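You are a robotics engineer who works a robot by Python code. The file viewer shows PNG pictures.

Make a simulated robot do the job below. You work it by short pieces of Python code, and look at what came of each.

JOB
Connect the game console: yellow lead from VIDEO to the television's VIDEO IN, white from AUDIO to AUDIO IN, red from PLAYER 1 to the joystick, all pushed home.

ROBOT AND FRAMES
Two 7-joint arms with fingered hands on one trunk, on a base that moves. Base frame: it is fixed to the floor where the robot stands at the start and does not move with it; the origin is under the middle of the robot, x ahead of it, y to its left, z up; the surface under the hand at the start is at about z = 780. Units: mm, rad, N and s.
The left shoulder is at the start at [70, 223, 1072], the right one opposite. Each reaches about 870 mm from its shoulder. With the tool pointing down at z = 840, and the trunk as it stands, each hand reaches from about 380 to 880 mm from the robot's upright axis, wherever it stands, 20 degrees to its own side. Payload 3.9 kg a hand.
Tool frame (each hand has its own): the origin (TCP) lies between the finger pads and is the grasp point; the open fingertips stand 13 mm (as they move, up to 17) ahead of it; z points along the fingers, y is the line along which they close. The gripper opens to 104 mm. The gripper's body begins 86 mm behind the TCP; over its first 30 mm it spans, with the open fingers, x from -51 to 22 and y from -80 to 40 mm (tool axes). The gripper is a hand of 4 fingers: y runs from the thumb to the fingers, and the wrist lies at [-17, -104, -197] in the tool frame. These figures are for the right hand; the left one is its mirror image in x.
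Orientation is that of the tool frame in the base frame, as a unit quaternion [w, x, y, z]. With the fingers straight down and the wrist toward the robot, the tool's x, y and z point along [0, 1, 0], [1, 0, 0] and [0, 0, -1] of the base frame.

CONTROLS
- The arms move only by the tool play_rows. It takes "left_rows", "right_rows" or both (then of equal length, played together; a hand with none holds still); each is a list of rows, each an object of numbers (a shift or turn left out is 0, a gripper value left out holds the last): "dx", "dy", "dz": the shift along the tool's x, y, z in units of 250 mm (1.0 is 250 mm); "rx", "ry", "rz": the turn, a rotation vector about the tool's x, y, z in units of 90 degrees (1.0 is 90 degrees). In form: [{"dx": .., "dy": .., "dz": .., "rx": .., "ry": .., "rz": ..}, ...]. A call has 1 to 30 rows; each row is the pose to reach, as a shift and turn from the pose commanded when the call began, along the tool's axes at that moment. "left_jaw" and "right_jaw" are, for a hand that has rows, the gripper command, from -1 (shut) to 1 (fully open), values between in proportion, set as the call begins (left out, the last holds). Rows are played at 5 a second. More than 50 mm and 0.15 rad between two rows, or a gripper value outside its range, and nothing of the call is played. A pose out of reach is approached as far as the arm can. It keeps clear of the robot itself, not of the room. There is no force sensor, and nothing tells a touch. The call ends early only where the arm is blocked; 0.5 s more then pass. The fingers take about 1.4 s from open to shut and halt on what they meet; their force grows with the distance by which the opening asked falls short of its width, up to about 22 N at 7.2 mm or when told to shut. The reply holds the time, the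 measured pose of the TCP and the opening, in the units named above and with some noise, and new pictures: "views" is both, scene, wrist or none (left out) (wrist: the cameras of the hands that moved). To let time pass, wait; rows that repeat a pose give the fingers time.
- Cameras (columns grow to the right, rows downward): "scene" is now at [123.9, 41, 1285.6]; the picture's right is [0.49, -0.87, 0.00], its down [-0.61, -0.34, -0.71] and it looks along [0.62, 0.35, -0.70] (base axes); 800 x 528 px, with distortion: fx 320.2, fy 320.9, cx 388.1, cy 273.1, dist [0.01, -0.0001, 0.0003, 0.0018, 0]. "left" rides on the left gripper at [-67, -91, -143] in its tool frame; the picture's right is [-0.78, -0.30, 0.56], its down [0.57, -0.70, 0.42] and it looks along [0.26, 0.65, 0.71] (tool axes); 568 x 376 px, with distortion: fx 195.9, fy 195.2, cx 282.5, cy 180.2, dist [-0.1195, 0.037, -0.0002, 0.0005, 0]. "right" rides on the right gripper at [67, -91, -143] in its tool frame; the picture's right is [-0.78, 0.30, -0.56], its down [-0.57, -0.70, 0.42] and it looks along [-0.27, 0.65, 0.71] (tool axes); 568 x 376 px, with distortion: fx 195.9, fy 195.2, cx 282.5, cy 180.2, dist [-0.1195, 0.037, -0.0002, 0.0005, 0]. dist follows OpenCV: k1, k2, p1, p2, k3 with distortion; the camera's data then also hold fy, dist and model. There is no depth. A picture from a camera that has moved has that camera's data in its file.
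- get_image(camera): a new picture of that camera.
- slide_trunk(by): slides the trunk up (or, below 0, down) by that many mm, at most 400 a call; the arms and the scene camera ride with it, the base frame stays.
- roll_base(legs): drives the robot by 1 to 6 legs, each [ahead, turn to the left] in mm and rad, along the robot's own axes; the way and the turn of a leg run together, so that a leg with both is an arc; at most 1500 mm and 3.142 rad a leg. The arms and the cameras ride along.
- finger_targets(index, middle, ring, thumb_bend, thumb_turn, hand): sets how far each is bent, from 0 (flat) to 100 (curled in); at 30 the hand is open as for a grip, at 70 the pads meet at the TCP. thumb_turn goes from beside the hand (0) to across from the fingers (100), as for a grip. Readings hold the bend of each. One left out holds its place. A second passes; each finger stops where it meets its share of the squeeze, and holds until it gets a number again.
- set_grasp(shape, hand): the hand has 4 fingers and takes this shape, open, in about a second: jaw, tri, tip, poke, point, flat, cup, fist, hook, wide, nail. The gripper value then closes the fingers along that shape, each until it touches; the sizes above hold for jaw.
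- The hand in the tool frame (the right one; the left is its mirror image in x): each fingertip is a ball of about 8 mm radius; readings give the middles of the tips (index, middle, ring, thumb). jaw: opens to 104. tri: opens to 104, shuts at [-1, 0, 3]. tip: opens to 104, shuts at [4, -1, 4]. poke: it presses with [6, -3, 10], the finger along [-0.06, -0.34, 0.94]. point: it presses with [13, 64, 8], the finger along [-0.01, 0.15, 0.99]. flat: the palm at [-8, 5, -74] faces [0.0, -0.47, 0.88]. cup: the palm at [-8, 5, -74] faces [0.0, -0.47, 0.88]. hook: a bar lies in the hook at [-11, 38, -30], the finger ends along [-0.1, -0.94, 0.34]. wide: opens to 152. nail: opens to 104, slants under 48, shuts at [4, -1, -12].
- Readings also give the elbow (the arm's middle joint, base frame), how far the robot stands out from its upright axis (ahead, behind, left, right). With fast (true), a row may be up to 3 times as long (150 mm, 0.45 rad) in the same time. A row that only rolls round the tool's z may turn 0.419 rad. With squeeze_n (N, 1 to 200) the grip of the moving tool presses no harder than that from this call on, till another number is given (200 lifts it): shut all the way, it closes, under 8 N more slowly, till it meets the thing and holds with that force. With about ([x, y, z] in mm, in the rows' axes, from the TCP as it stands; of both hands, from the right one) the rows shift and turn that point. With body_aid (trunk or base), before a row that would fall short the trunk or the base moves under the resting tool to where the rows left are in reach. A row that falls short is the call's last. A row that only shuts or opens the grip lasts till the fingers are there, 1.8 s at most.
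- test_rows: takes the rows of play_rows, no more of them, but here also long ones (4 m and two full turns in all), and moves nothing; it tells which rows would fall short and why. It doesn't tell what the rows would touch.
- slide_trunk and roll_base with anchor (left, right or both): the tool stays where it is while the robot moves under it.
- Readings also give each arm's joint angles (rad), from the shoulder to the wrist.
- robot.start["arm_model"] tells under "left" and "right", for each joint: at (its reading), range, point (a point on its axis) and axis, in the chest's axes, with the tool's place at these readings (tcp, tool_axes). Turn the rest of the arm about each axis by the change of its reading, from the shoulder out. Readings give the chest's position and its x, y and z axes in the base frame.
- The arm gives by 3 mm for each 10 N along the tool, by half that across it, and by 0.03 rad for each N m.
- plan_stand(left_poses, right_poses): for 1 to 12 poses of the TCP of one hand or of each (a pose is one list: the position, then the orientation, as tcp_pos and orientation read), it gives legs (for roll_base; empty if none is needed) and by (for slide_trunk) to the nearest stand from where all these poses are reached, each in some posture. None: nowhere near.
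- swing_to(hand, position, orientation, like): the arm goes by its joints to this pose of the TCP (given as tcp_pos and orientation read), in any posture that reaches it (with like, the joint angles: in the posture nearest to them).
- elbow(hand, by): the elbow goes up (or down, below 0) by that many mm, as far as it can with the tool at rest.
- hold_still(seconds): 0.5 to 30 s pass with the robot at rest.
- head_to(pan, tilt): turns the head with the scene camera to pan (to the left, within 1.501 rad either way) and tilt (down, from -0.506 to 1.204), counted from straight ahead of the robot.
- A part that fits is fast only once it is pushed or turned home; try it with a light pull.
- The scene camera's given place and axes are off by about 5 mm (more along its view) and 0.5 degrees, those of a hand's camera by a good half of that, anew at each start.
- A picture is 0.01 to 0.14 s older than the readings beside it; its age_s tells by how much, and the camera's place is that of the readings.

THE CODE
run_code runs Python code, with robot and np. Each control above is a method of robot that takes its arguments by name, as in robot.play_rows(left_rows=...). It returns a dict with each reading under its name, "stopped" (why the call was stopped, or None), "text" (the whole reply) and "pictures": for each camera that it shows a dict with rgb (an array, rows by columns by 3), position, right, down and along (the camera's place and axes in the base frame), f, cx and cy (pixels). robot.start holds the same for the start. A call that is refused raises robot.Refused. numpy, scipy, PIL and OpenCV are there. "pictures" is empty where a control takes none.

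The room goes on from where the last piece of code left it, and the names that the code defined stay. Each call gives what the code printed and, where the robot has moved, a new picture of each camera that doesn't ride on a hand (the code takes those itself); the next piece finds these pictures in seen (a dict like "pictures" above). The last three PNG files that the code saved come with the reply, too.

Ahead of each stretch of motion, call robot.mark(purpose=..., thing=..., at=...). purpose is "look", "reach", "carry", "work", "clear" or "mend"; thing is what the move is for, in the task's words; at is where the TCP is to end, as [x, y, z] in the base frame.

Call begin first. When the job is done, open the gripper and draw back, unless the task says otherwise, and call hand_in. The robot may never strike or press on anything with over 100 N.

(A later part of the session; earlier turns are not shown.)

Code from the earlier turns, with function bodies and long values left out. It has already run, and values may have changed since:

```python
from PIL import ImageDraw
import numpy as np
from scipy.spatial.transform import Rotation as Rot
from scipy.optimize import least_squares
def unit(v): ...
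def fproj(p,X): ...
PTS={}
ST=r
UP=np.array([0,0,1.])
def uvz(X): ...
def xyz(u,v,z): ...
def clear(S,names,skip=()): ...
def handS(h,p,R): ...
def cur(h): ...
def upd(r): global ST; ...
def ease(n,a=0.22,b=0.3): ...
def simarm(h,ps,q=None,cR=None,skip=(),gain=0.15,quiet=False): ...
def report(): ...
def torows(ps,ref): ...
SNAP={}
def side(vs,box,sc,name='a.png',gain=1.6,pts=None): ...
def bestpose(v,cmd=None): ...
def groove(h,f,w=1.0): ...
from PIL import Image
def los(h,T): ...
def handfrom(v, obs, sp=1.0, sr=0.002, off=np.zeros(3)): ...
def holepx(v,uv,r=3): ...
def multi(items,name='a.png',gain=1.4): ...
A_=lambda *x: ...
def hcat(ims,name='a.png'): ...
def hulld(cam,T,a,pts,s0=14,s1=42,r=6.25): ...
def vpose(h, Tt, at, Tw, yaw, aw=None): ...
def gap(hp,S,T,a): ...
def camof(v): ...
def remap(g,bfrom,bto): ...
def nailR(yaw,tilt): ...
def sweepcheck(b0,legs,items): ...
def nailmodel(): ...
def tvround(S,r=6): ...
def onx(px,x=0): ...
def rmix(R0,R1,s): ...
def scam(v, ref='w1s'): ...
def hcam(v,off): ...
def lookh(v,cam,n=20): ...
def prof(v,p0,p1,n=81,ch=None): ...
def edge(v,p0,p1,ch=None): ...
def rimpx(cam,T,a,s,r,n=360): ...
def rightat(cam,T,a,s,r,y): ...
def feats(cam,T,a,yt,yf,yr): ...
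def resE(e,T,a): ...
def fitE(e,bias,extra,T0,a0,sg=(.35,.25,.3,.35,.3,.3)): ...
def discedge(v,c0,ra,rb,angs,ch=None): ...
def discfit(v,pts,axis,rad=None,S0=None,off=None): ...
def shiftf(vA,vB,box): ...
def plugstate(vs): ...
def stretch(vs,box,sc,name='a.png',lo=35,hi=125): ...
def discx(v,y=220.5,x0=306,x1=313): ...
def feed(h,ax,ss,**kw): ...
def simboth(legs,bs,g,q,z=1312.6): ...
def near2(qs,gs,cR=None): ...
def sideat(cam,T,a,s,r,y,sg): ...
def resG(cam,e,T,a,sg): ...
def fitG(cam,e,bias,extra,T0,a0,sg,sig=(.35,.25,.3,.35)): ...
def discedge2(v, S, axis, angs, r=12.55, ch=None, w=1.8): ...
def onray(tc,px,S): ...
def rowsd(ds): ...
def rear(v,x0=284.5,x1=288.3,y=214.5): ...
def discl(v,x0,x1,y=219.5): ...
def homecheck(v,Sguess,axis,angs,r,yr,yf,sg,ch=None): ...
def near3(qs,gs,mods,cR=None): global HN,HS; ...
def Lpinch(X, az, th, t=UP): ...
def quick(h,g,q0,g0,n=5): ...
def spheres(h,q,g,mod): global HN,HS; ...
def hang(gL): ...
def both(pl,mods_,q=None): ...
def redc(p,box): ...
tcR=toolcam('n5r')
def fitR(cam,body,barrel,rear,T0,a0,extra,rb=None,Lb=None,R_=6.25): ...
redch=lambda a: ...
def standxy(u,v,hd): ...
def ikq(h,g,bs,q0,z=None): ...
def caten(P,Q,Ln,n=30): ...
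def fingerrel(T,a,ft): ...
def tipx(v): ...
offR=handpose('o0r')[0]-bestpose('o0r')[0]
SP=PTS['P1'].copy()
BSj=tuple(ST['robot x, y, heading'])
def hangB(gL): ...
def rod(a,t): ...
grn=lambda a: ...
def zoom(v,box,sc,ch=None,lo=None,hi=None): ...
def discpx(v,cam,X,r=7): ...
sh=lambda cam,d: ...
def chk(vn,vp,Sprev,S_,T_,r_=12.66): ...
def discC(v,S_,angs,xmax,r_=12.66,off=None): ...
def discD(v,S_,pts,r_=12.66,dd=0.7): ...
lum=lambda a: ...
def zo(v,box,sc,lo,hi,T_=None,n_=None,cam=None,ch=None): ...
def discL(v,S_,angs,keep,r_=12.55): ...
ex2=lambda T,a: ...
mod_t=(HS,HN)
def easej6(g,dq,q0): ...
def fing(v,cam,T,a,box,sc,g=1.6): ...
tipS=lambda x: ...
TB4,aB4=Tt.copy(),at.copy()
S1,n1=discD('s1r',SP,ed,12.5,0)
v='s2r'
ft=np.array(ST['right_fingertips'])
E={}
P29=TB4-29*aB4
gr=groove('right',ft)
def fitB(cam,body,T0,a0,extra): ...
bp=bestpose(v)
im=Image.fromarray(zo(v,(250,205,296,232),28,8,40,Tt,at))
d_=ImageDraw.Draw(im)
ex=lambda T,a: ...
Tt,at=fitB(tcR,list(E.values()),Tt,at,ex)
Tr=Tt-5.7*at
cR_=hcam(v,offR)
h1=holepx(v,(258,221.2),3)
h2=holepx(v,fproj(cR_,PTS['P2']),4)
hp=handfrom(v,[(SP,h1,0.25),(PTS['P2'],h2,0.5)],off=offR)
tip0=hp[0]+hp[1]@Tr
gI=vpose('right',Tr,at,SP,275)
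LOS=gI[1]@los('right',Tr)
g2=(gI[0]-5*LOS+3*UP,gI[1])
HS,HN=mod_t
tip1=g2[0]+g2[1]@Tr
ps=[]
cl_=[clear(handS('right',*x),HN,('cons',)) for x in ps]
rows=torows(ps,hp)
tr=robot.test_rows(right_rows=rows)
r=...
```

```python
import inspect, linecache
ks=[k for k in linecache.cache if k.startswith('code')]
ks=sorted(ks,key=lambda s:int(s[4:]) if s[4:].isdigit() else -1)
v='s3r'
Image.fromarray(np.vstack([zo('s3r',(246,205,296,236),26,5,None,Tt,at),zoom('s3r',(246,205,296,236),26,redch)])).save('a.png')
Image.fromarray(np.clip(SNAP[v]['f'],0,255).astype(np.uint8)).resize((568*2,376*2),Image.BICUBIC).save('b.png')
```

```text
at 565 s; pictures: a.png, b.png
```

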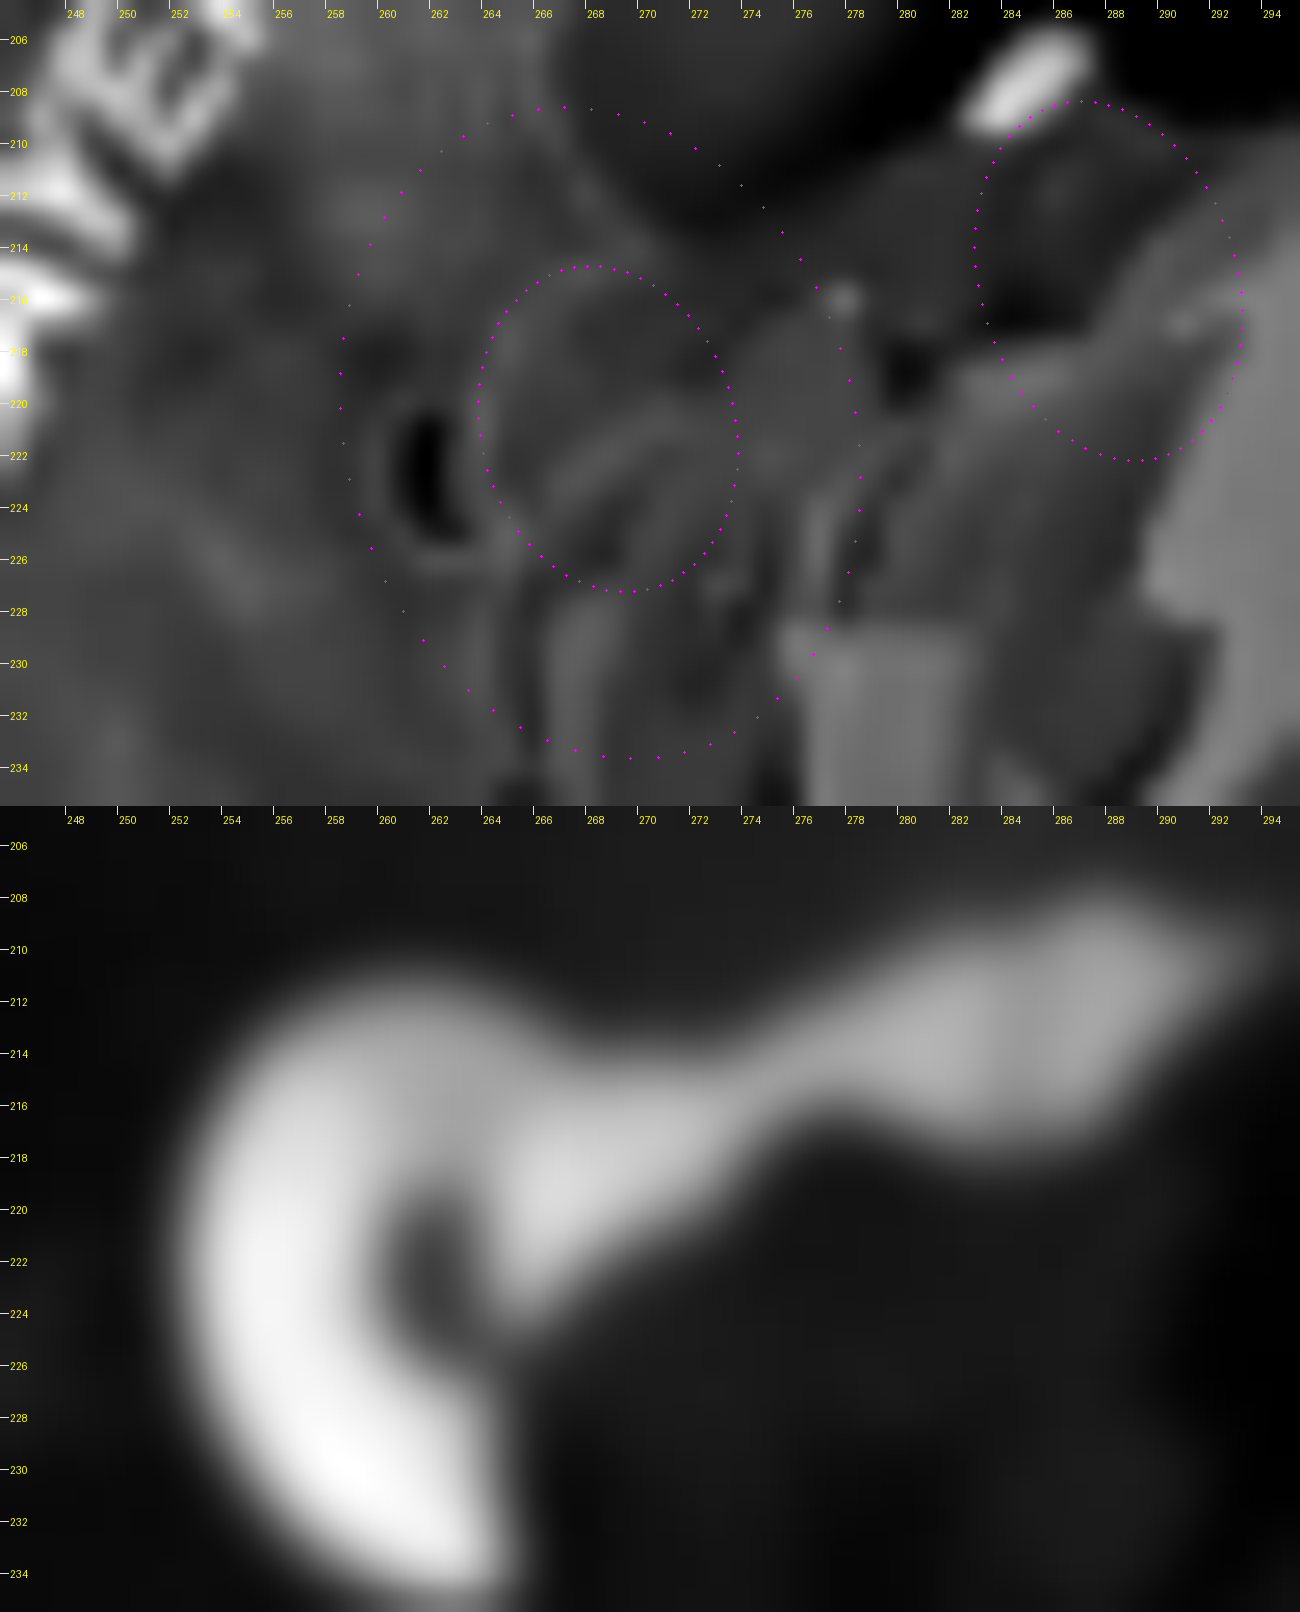

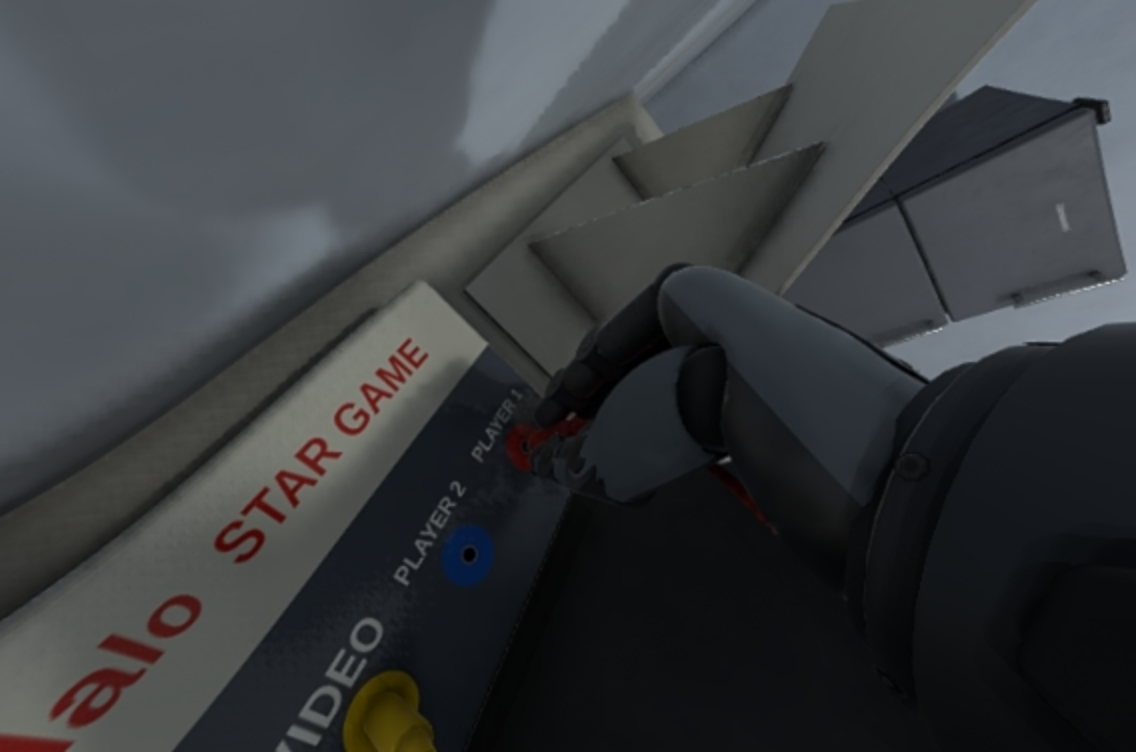

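```python
v='s3r';b=bestpose(v);Sg=b[1].T@(SP-b[0]-offR);print('nominal',Sg.round(2),fproj(tcR,Sg).round(2))
for it in range(2):
    ed=discedge2(v,Sg,-UP,np.arange(0,360,8),12.5,redch,2);ed=ed[(ed[:,0]<263)];print(len(ed))
    Sg,n=discD(v,SP,ed,12.5,0)
print('tip',Tr.round(2),fproj(tcR,Tr).round(2),'n',n.round(3),'at',at.round(3))
cR_=hcam(v,offR);h2=holepx(v,fproj(cR_,PTS['P2']),4);print('P2 hole',h2,fproj(cR_,PTS['P2']))
hp=handfrom(v,[(SP,fproj(tcR,Sg)+[0.25,0],0.25),(PTS['P2'],h2,0.4)],off=offR)
S2=hp[1].T@(SP-hp[0]);print('S2',S2.round(2),fproj(tcR,S2).round(2))
for S_ in (Sg,S2):
    d=S_-Tr;print('d tool',d.round(2),'uvz',uvz(b[1]@d).round(2),'along LOS',(d@los('right',Tr)).round(2))
print(uvz(b[1]@los('right',Tr)).round(3), ST['right_fingertips'])
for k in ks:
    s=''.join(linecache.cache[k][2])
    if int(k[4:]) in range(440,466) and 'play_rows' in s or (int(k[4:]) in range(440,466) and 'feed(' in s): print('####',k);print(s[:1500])
```

```text
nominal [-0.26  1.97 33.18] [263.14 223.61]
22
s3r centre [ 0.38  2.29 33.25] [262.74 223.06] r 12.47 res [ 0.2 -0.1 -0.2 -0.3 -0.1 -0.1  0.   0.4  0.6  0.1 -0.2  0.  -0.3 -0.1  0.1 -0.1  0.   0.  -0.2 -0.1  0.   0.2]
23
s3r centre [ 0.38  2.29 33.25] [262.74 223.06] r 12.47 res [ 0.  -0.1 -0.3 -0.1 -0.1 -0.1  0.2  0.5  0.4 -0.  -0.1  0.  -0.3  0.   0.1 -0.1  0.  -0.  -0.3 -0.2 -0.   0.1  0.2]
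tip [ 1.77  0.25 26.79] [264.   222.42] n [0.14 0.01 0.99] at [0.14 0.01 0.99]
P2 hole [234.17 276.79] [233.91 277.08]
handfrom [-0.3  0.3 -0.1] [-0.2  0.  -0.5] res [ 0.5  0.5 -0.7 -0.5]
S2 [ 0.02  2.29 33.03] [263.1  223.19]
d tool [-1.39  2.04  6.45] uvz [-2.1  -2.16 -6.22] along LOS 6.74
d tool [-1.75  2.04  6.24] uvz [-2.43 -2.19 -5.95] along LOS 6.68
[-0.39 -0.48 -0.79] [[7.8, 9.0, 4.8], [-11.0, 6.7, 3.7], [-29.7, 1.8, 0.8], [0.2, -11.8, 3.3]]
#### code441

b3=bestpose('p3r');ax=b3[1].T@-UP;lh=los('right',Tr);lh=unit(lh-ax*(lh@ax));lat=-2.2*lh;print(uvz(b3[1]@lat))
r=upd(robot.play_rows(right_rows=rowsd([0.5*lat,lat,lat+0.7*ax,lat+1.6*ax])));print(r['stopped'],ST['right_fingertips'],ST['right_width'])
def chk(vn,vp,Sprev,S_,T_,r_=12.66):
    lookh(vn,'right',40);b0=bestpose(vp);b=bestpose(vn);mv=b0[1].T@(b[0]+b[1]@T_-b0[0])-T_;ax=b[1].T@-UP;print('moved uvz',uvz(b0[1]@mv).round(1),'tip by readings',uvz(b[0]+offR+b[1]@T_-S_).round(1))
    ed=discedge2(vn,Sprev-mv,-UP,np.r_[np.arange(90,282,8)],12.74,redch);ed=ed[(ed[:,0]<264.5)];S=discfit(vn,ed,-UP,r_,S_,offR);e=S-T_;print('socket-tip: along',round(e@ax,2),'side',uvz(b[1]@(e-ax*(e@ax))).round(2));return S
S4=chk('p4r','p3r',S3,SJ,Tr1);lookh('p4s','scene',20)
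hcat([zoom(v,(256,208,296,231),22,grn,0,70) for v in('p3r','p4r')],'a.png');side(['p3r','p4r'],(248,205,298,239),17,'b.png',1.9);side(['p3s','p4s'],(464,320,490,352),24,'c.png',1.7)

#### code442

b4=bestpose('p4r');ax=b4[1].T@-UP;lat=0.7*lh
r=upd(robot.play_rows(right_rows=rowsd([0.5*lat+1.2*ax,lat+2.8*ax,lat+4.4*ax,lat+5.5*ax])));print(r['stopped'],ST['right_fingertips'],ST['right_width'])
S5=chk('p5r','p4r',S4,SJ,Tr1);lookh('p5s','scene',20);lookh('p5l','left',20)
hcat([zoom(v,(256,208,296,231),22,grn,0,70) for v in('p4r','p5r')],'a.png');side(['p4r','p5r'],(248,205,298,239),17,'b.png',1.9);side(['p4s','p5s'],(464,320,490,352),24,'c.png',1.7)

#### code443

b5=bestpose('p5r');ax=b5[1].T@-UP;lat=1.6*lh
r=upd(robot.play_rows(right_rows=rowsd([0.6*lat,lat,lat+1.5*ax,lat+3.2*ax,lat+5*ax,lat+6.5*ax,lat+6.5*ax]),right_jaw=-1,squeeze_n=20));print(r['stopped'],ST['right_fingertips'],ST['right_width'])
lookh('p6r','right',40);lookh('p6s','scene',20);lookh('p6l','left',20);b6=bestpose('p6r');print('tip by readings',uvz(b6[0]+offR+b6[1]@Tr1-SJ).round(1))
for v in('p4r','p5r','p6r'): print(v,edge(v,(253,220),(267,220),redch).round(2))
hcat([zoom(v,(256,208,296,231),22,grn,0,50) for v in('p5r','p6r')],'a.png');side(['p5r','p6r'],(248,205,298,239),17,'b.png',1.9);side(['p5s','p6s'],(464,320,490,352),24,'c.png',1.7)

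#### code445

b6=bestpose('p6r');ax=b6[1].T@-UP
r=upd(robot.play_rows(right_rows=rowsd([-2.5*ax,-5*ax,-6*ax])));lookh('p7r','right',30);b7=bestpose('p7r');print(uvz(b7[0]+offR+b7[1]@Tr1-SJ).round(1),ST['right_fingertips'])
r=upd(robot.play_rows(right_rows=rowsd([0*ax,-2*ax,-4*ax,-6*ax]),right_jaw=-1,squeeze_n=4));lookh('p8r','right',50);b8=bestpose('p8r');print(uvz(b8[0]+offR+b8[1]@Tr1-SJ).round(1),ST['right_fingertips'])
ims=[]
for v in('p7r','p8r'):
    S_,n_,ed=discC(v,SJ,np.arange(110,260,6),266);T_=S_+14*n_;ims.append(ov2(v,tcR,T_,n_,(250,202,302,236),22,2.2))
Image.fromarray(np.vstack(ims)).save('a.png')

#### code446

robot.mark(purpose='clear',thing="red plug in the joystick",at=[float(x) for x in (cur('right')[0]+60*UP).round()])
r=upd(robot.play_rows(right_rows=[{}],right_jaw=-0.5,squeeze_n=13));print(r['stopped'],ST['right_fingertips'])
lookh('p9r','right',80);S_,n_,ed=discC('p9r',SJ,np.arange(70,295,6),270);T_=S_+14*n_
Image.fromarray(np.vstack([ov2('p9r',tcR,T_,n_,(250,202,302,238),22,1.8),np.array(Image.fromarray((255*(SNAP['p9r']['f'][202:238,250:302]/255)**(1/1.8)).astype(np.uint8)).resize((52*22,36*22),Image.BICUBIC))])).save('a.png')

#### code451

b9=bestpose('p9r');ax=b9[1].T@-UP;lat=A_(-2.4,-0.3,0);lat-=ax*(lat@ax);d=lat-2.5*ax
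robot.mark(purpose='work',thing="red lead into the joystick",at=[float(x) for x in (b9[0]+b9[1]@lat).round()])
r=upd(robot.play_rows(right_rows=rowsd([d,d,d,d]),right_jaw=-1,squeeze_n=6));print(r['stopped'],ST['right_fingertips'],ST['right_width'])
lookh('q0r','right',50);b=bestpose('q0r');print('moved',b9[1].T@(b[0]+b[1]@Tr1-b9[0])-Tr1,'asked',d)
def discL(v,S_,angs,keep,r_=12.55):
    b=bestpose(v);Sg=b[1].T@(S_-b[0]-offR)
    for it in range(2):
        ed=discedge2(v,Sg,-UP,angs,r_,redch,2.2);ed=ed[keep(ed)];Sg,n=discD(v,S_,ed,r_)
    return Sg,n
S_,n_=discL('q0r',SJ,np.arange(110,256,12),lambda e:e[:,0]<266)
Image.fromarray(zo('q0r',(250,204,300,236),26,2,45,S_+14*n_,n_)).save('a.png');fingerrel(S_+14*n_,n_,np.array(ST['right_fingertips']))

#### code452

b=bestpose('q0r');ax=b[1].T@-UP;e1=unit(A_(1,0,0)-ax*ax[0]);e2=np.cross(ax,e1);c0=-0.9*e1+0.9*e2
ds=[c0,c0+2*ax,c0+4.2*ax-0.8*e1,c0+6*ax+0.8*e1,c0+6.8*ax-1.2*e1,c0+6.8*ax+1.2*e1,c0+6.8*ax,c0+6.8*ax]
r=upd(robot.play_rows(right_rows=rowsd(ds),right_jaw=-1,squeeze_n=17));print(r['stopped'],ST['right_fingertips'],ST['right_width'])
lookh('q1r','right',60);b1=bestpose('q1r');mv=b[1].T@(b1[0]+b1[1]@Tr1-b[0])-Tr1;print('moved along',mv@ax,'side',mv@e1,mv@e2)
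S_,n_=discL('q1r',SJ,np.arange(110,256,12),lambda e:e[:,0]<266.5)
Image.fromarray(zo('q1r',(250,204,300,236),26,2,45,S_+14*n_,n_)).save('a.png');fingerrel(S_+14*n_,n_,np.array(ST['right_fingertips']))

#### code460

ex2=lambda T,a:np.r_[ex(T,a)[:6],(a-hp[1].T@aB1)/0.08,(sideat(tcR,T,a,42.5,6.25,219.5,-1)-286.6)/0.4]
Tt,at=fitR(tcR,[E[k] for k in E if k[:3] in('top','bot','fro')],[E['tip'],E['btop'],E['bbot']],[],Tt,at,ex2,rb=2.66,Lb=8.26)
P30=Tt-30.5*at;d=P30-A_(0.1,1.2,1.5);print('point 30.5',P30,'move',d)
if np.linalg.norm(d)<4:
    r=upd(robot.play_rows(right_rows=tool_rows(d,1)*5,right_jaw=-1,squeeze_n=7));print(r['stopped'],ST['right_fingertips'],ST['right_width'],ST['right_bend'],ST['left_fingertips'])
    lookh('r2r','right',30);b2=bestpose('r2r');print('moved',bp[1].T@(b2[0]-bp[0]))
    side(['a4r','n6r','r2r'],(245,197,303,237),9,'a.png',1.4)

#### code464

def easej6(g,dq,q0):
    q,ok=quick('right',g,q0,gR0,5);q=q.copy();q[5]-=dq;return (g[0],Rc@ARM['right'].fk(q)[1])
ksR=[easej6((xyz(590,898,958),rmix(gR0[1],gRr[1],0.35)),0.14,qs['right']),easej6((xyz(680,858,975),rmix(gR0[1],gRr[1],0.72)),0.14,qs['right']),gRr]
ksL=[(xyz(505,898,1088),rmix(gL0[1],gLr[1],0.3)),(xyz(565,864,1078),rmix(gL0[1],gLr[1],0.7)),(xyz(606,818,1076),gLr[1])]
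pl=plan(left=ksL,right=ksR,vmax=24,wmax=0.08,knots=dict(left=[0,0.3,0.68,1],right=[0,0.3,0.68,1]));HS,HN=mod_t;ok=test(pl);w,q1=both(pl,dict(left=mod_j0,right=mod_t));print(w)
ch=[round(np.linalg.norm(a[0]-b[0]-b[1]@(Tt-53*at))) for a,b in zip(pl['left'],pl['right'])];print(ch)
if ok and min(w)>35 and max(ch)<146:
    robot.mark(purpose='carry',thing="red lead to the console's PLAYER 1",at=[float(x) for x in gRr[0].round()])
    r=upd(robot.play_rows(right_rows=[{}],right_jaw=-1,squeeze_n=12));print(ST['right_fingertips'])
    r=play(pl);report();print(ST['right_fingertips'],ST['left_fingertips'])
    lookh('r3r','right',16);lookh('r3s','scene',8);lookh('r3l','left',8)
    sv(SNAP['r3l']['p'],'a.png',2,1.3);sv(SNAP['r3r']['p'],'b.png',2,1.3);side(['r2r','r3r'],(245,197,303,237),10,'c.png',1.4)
at 565 s; pictures: none, as the robot has not moved
```

```python
b3=bestpose('s3r');ax=b3[1].T@-UP;S3=(Sg+S2)/2;d=S3-Tr;dl=d-ax*(d@ax);dz=d@ax;print(dl.round(2),dz)
robot.mark(purpose='work',thing="red lead into the console's PLAYER 1",at=[float(x) for x in (cur('right')[0]+b3[1]@(dl+(dz+8.3)*ax)).round()])
ds=[0.55*dl+1.8*ax,0.95*dl+3.6*ax,dl+(dz-1.2)*ax,dl+(dz+0.2)*ax,dl+(dz+1.6)*ax,dl+(dz+2.8)*ax]
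r=upd(robot.play_rows(right_rows=rowsd(ds)));print(r['stopped'],ST['right_fingertips'],ST['right_width'])
def chk2(vn,vp,Sprev,T_,xm=263):
    lookh(vn,'right',50);b0=bestpose(vp);b=bestpose(vn);mv=b0[1].T@(b[0]+b[1]@T_-b0[0])-T_;ax=b[1].T@-UP;print('moved uvz',uvz(b0[1]@mv).round(2),'tip by readings',uvz(b[0]+offR+b[1]@T_-SP).round(1))
    S=Sprev-mv
    for it in range(2):
        ed=discedge2(vn,S,-UP,np.arange(0,360,8),12.5,redch,2);ed=ed[(ed[:,0]<xm)];S,n=discD(vn,SP,ed,12.5,0)
    e=S-T_;print('socket-tip: along',round(e@ax,2),'side',uvz(b[1]@(e-ax*(e@ax))).round(2));return S
S4=chk2('s4r','s3r',S3,Tr,264);print('asked',uvz(b3[1]@ds[-1]).round(2))
lookh('s4s','scene',8)
Image.fromarray(np.vstack([zo('s4r',(246,205,296,236),26,5,70,Tt,at),zoom('s4r',(246,205,296,236),26,redch)])).save('a.png');side(['s3r','s4r'],(246,203,298,239),15,'b.png',1.7)
```

```text
[-2.43  1.96  0.32] 6.084881165583399
None [[7.1, 7.6, 4.3], [-11.0, 6.7, 3.7], [-29.7, 1.8, 0.8], [-0.2, -12.4, 2.6]] 0.0
moved uvz [-3.66 -2.21 -8.06] tip by readings [-0.9 -0.3 -2. ]
s4r centre [ 2.15 -0.08 24.63] [264.66 221.93] r 12.43 res [ 0.2 -0.6 -0.9 -0.8  0.   0.5  0.6  0.5  0.2  0.8  0.5  0.2  0.2 -0.4 -0.6 -0.5 -0.6 -0.5 -0.6 -0.4  0.1  0.8  0.8]
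s4r centre [ 2.16 -0.1  24.64] [264.63 221.95] r 12.41 res [-0.2 -0.9 -0.8 -0.3  0.3  0.6  0.5  0.2  0.7  0.6  0.3  0.2 -0.2 -0.7 -0.6 -0.6 -0.7 -0.7 -0.3  0.5  1.2]
socket-tip: along -2.08 side [0.66 0.38 0.  ]
asked [-2.27 -2.17 -8.88]
at 566 s; pictures: scene, a.png, b.png
```

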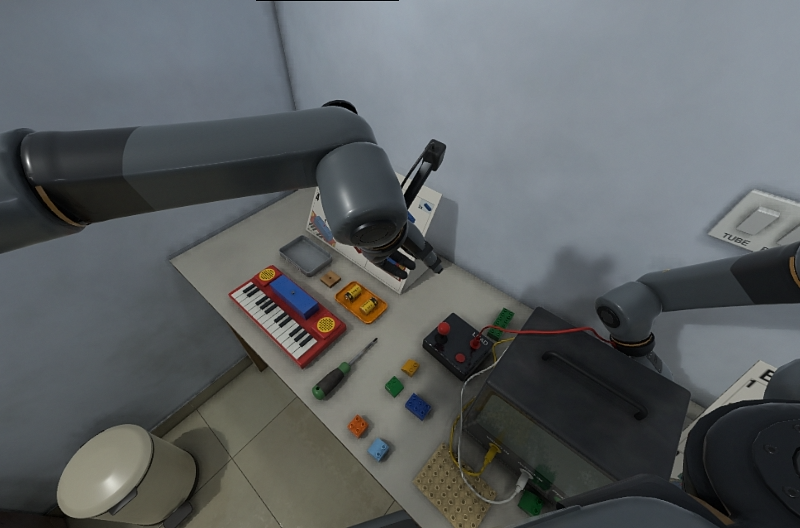

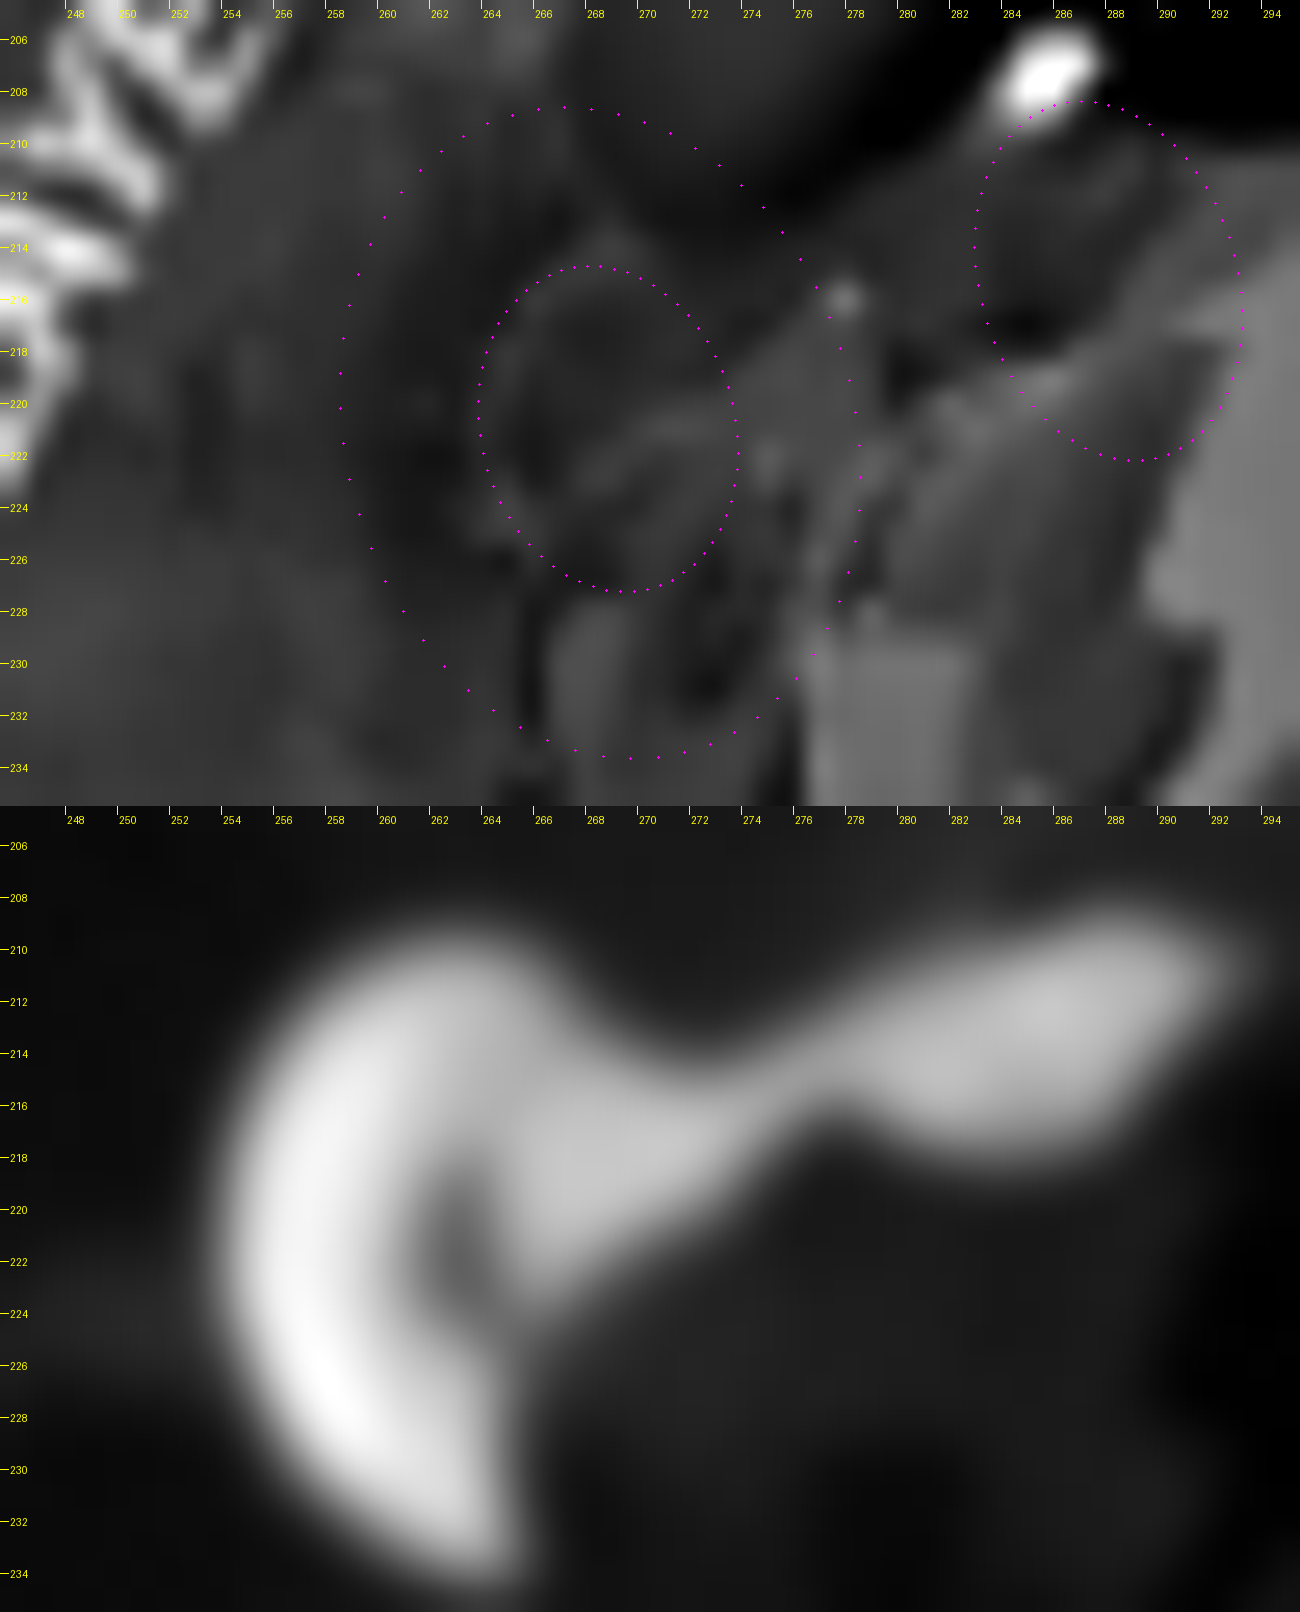

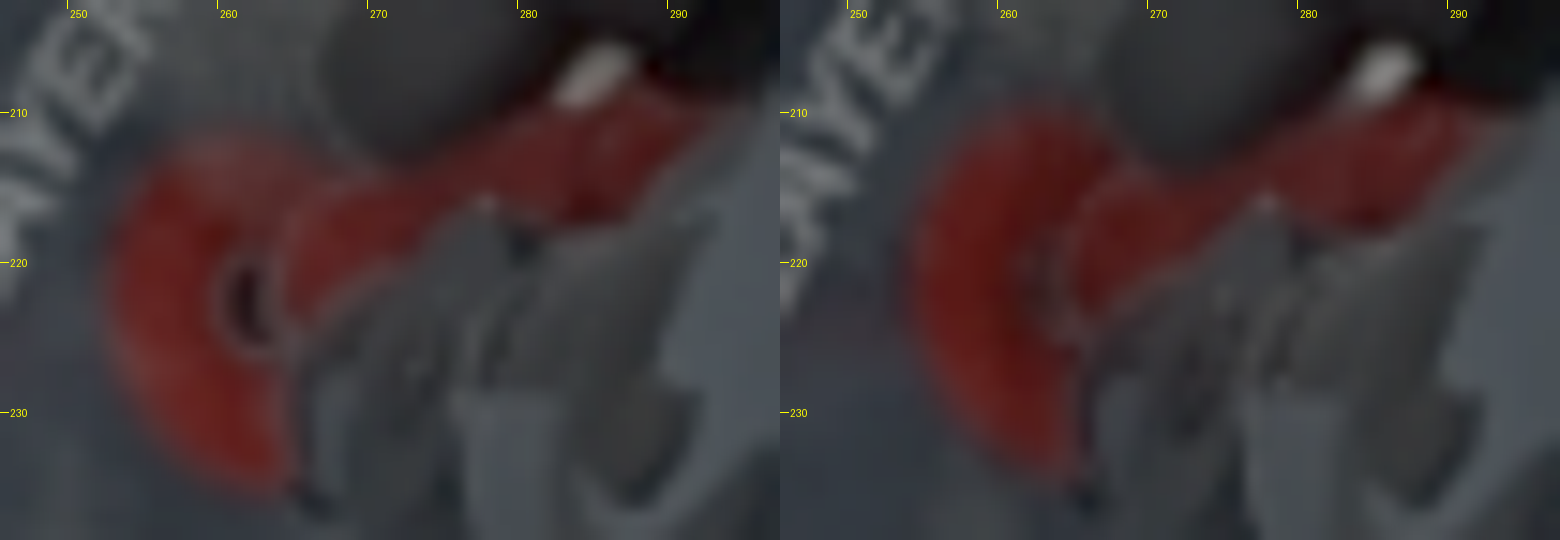

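```python
lookh('s4r','right',150)
def EB(v):
    E={}
    E['front']=edge(v,(262.8,217),(267.5,217),lum);E['front1']=edge(v,(262.5,220.3),(267,220.3),lum);E['front2']=edge(v,(262.8,223.3),(267,223.3),lum)
    return E
for v in('s3r','s4r'):
    print(v);print(lum(SNAP[v]['f'])[214:229,256:270].round(0));print(grn(SNAP[v]['f'])[214:229,256:270].round(0))
hcat([zoom(v,(254,208,280,232),30,grn,5,55) for v in('s3r','s4r')],'a.png')
hcat([zoom(v,(254,208,280,232),30,lambda a:a[...,0],10,85) for v in('s3r','s4r')],'b.png')
hcat([zoom(v,(272,202,298,226),30,lambda a:a[...,0],0,85) for v in('s3r','s4r')],'c.png')
```

```text
s3r
[[17. 19. 22. 25. 26. 25. 23. 24. 23. 21. 21. 19. 20. 22.]
 [16. 17. 20. 23. 26. 24. 22. 22. 20. 20. 22. 24. 26. 23.]
 [16. 16. 18. 21. 22. 22. 22. 20. 20. 21. 24. 23. 22. 19.]
 [18. 18. 18. 19. 18. 18. 20. 20. 21. 26. 24. 22. 18. 17.]
 [21. 20. 18. 15. 13. 14. 18. 18. 21. 27. 23. 21. 18. 18.]
 [21. 20. 19. 16. 14. 16. 18. 19. 24. 24. 22. 21. 20. 18.]
 [20. 20. 19. 17. 17. 20. 17. 20. 28. 23. 20. 20. 20. 20.]
 [20. 20. 18. 17. 20. 15.  7. 17. 28. 21. 20. 19. 21. 24.]
 [21. 20. 18. 19. 22. 12.  5. 19. 26. 19. 19. 22. 25. 27.]
 [22. 21. 18. 18. 22. 11.  6. 19. 24. 19. 20. 25. 26. 23.]
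 [22. 21. 18. 18. 22. 14.  7. 16. 24. 25. 21. 24. 22. 18.]
 [22. 21. 20. 17. 19. 21. 13. 13. 23. 30. 25. 21. 18. 16.]
 [25. 23. 23. 20. 19. 21. 25. 25. 26. 28. 22. 19. 16. 16.]
 [27. 26. 24. 21. 18. 18. 20. 20. 22. 23. 17. 18. 20. 22.]
 [26. 24. 23. 21. 19. 18. 19. 20. 24. 20. 16. 23. 27. 26.]]
[[11. 11. 14. 16. 18. 17. 16. 16. 15. 14. 14. 14. 15. 18.]
 [ 8.  8. 11. 14. 17. 16. 14. 14. 12. 12. 14. 17. 19. 16.]
 [ 6.  6.  8. 11. 13. 13. 14. 13. 12. 13. 15. 14. 13. 10.]
 [ 7.  7.  7.  8.  8.  9. 12. 12. 13. 18. 15. 12.  8.  8.]
 [10.  9.  7.  5.  4.  6. 10. 10. 13. 18. 13. 11.  8.  7.]
 [ 9.  9.  7.  5.  5.  9. 12. 12. 16. 15. 11. 10. 10.  8.]
 [ 8.  8.  8.  6.  9. 15. 13. 15. 21. 14. 10.  9. 10. 10.]
 [ 8.  7.  7.  7. 13. 11.  4. 13. 22. 12.  9.  9. 12. 16.]
 [ 9.  8.  6.  9. 15.  8.  3. 16. 20. 11. 10. 13. 19. 22.]
 [10.  9.  7.  9. 15.  8.  4. 16. 20. 12. 12. 19. 22. 21.]
 [ 9.  9.  7.  9. 15. 10.  5. 14. 21. 20. 16. 20. 20. 16.]
 [10.  9.  8.  7. 11. 15. 10. 10. 20. 26. 22. 19. 17. 16.]
 [13. 11. 10.  9.  9. 13. 19. 21. 22. 25. 21. 18. 15. 15.]
 [15. 13. 11.  8.  7.  8. 11. 13. 17. 21. 16. 18. 20. 22.]
 [14. 12. 10.  9.  7.  6.  8. 11. 17. 17. 15. 22. 28. 26.]]
s4r
[[21. 19. 17. 17. 18. 17. 14. 12. 12. 11. 11. 12. 18. 21.]
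 [20. 18. 17. 17. 17. 15. 13. 12. 11. 11. 13. 18. 19. 19.]
 [18. 17. 17. 17. 16. 14. 13. 12. 12. 12. 19. 17. 16. 15.]
 [17. 17. 17. 17. 15. 13. 12. 12. 11. 14. 17. 14. 13. 14.]
 [19. 17. 17. 16. 14. 12. 12. 12. 14. 19. 17. 15. 13. 13.]
 [19. 17. 16. 15. 14. 12. 12. 12. 15. 18. 15. 15. 15. 14.]
 [18. 17. 16. 15. 13. 13. 15. 12. 16. 16. 13. 14. 15. 15.]
 [16. 16. 15. 14. 13. 12. 12. 12. 16. 14. 12. 13. 14. 17.]
 [16. 16. 16. 14. 12. 11. 10. 10. 15. 13. 11. 13. 17. 20.]
 [17. 17. 16. 15. 12. 11. 11. 11. 15. 18. 12. 14. 19. 20.]
 [17. 17. 17. 16. 13. 11. 11. 14. 17. 21. 17. 16. 16. 15.]
 [17. 18. 17. 16. 13. 11. 11. 13. 18. 19. 19. 15. 14. 15.]
 [20. 19. 18. 17. 15. 13. 12. 12. 13. 12. 17. 13. 12. 13.]
 [20. 20. 20. 20. 16. 13. 14. 13. 13. 13. 13. 12. 12. 13.]
 [19. 21. 21. 19. 17. 14. 14. 14. 15. 16. 11. 14. 21. 22.]]
[[16. 11.  8.  7.  8.  7.  5.  4.  4.  4.  4.  5. 11. 15.]
 [14.  9.  6.  6.  6.  5.  4.  4.  3.  3.  5. 10. 12. 12.]
 [11.  7.  6.  6.  5.  4.  4.  4.  4.  4. 11.  9.  7.  7.]
 [ 8.  6.  6.  6.  5.  3.  4.  4.  4.  6.  9.  6.  5.  5.]
 [ 9.  6.  5.  5.  4.  3.  4.  6.  7. 11.  8.  6.  4.  4.]
 [ 9.  6.  5.  4.  4.  4.  6.  6.  9. 11.  6.  6.  6.  5.]
 [ 7.  6.  5.  4.  4.  6.  9.  7. 11.  9.  5.  6.  6.  7.]
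 [ 6.  5.  4.  4.  4.  5.  7.  8. 12.  7.  4.  5.  7. 10.]
 [ 5.  5.  5.  4.  3.  4.  5.  7. 11.  8.  4.  6. 11. 15.]
 [ 6.  5.  5.  5.  4.  4.  6.  7. 11. 13.  7.  8. 15. 17.]
 [ 7.  6.  5.  5.  4.  3.  5.  9. 13. 17. 13. 12. 13. 13.]
 [ 8.  6.  6.  5.  4.  3.  4.  7. 13. 15. 16. 13. 12. 14.]
 [11.  7.  6.  6.  4.  3.  4.  5.  6.  7. 14. 11. 11. 13.]
 [12. 10.  9.  8.  5.  4.  4.  5.  6.  9. 11. 10. 12. 12.]
 [14. 12.  9.  8.  6.  4.  4.  6.  8. 12.  9. 13. 21. 22.]]
at 566 s; pictures: a.png, b.png, c.png
```

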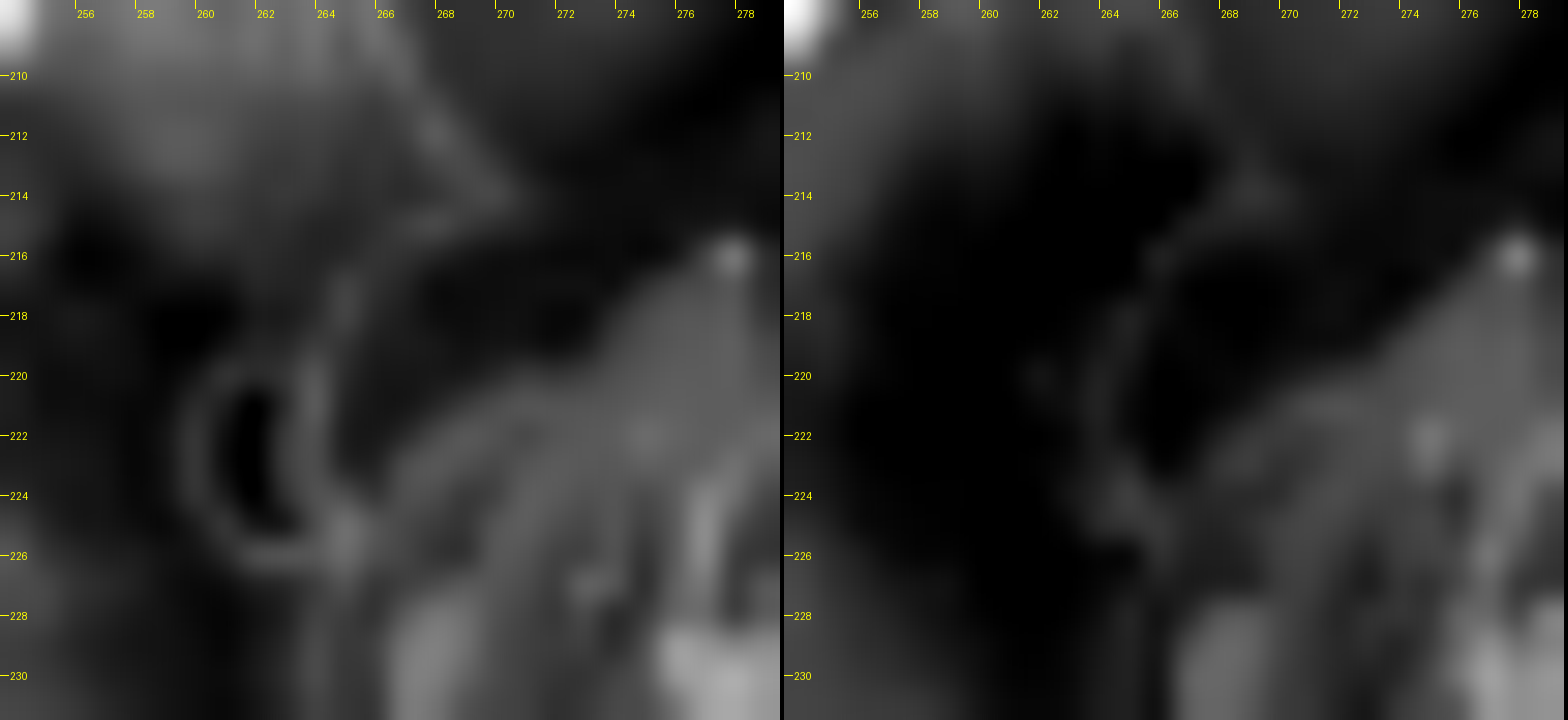

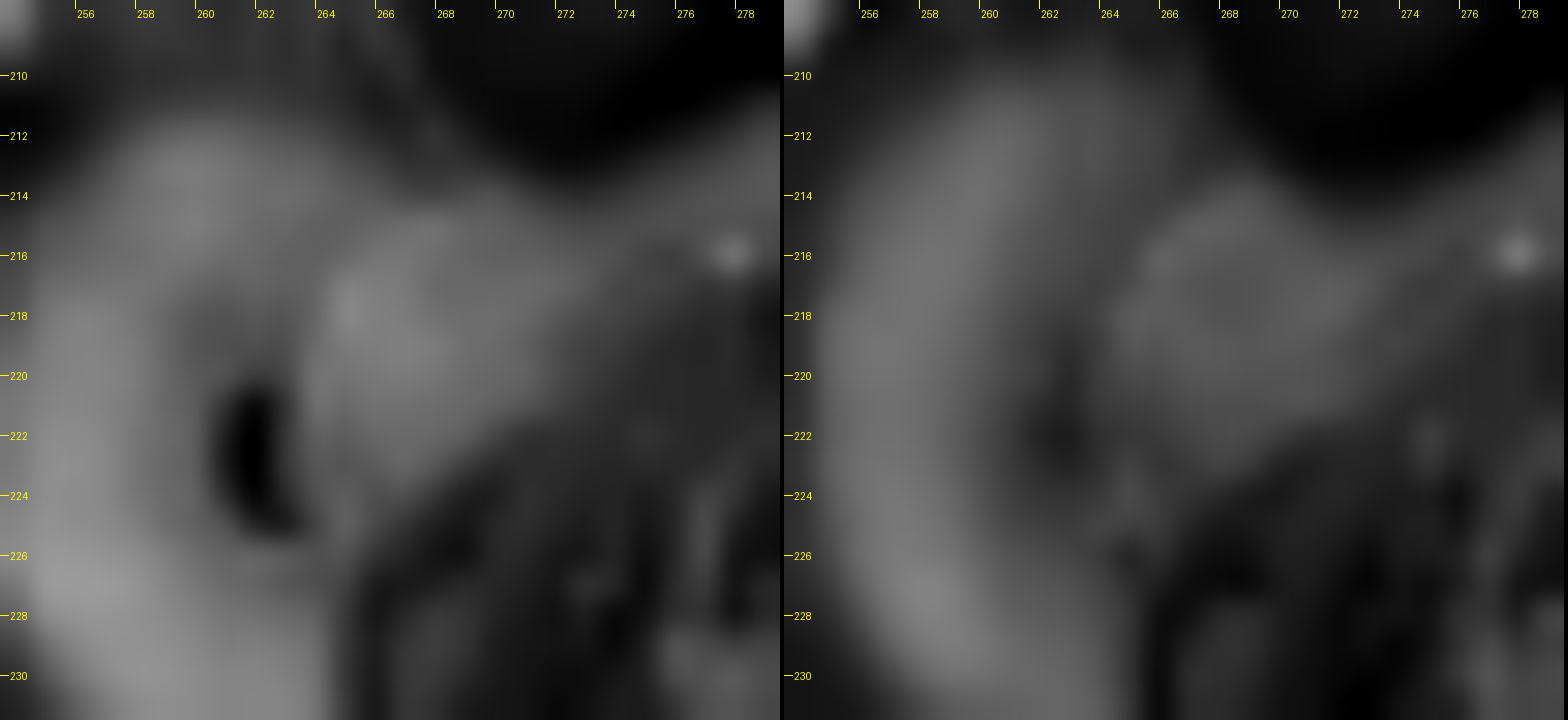

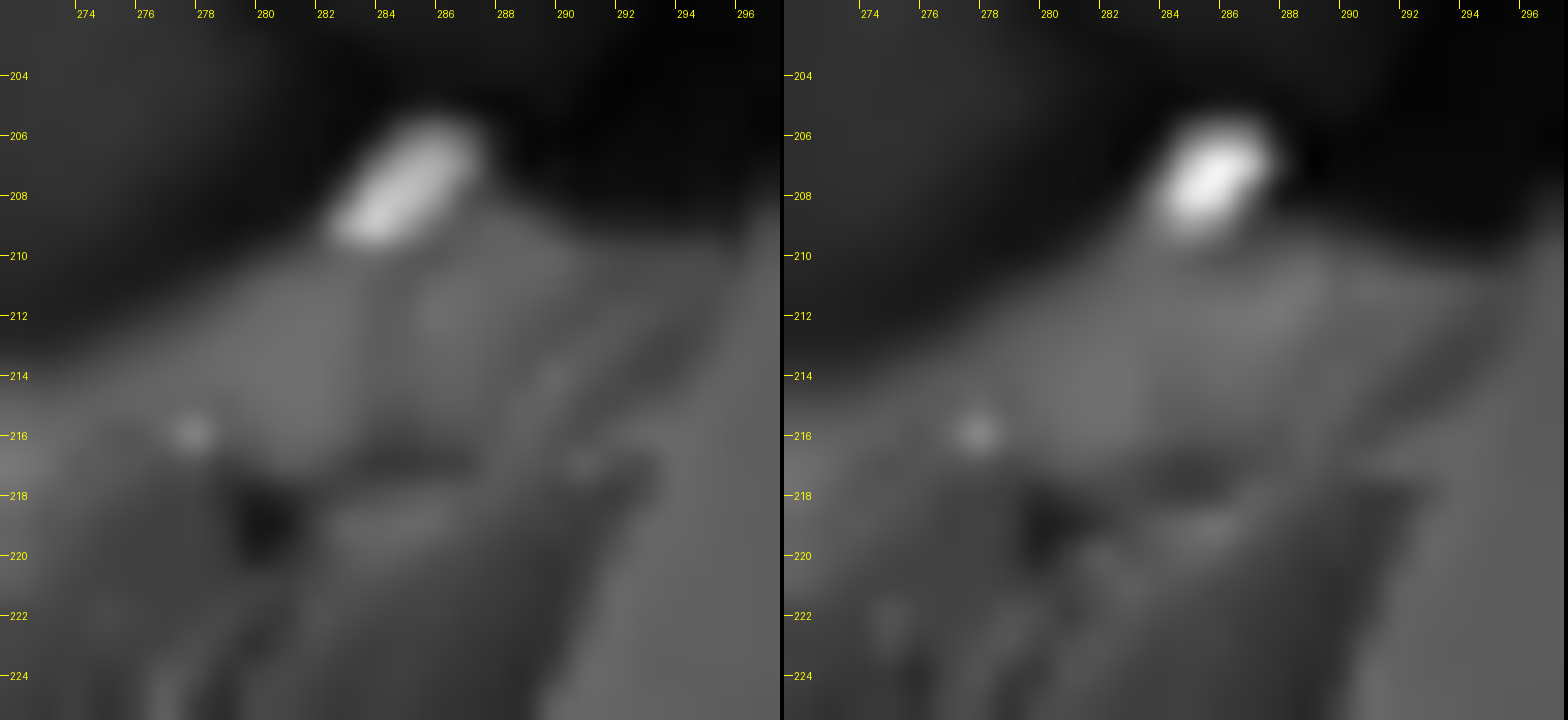

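```python
b4=bestpose('s4r');ax=b4[1].T@-UP;eu=b4[1].T@(xyz(1,0,0)-xyz(0,0,0));ev=b4[1].T@(xyz(0,1,0)-xyz(0,0,0));print(eu.round(2),ev.round(2))
lat=1.2*eu
r=upd(robot.play_rows(right_rows=rowsd([0.6*lat,lat+0.6*ax-0.4*ev,lat+1.6*ax+0.4*ev,lat+2.6*ax-0.3*ev,lat+3.5*ax])));print(r['stopped'],ST['right_fingertips'],ST['right_width'])
S5=chk2('s5r','s4r',S4,Tr,265.5)
hcat([zoom(v,(254,208,280,232),30,grn,2,45) for v in('s4r','s5r')],'a.png');side(['s4r','s5r'],(246,203,298,239),15,'b.png',1.9)
```

```text
[ 0.99  0.09 -0.14] [ 0.09 -1.   -0.  ]
None [[7.1, 7.6, 4.3], [-11.0, 6.7, 3.7], [-29.7, 1.8, 0.8], [-0.2, -12.4, 2.6]] 0.1
moved uvz [ 0.35  0.31 -2.6 ] tip by readings [-0.6  0.  -4.6]
s5r centre [ 1.57  0.1  22.2 ] [266.38 221.45] r 12.61 res [ 1.1 -0.6 -1.5 -0.6  0.6  0.7  1.   0.9  0.5 -0.4 -1.  -0.5  0.3 -0.2 -0.6 -0.3 -0.   0.1  0.5  0.7  0. ]
s5r centre [ 1.58  0.1  22.2 ] [266.37 221.45] r 12.6 res [ 0.9 -0.7 -1.4 -0.4  0.6  0.8  1.1  0.9  0.5 -0.4 -1.  -0.6  0.2 -0.2 -0.6 -0.3 -0.1  0.1  0.4  0.8  0.1]
socket-tip: along -4.58 side [ 0.44  0.14 -0.  ]
at 567 s; pictures: scene, a.png, b.png
```

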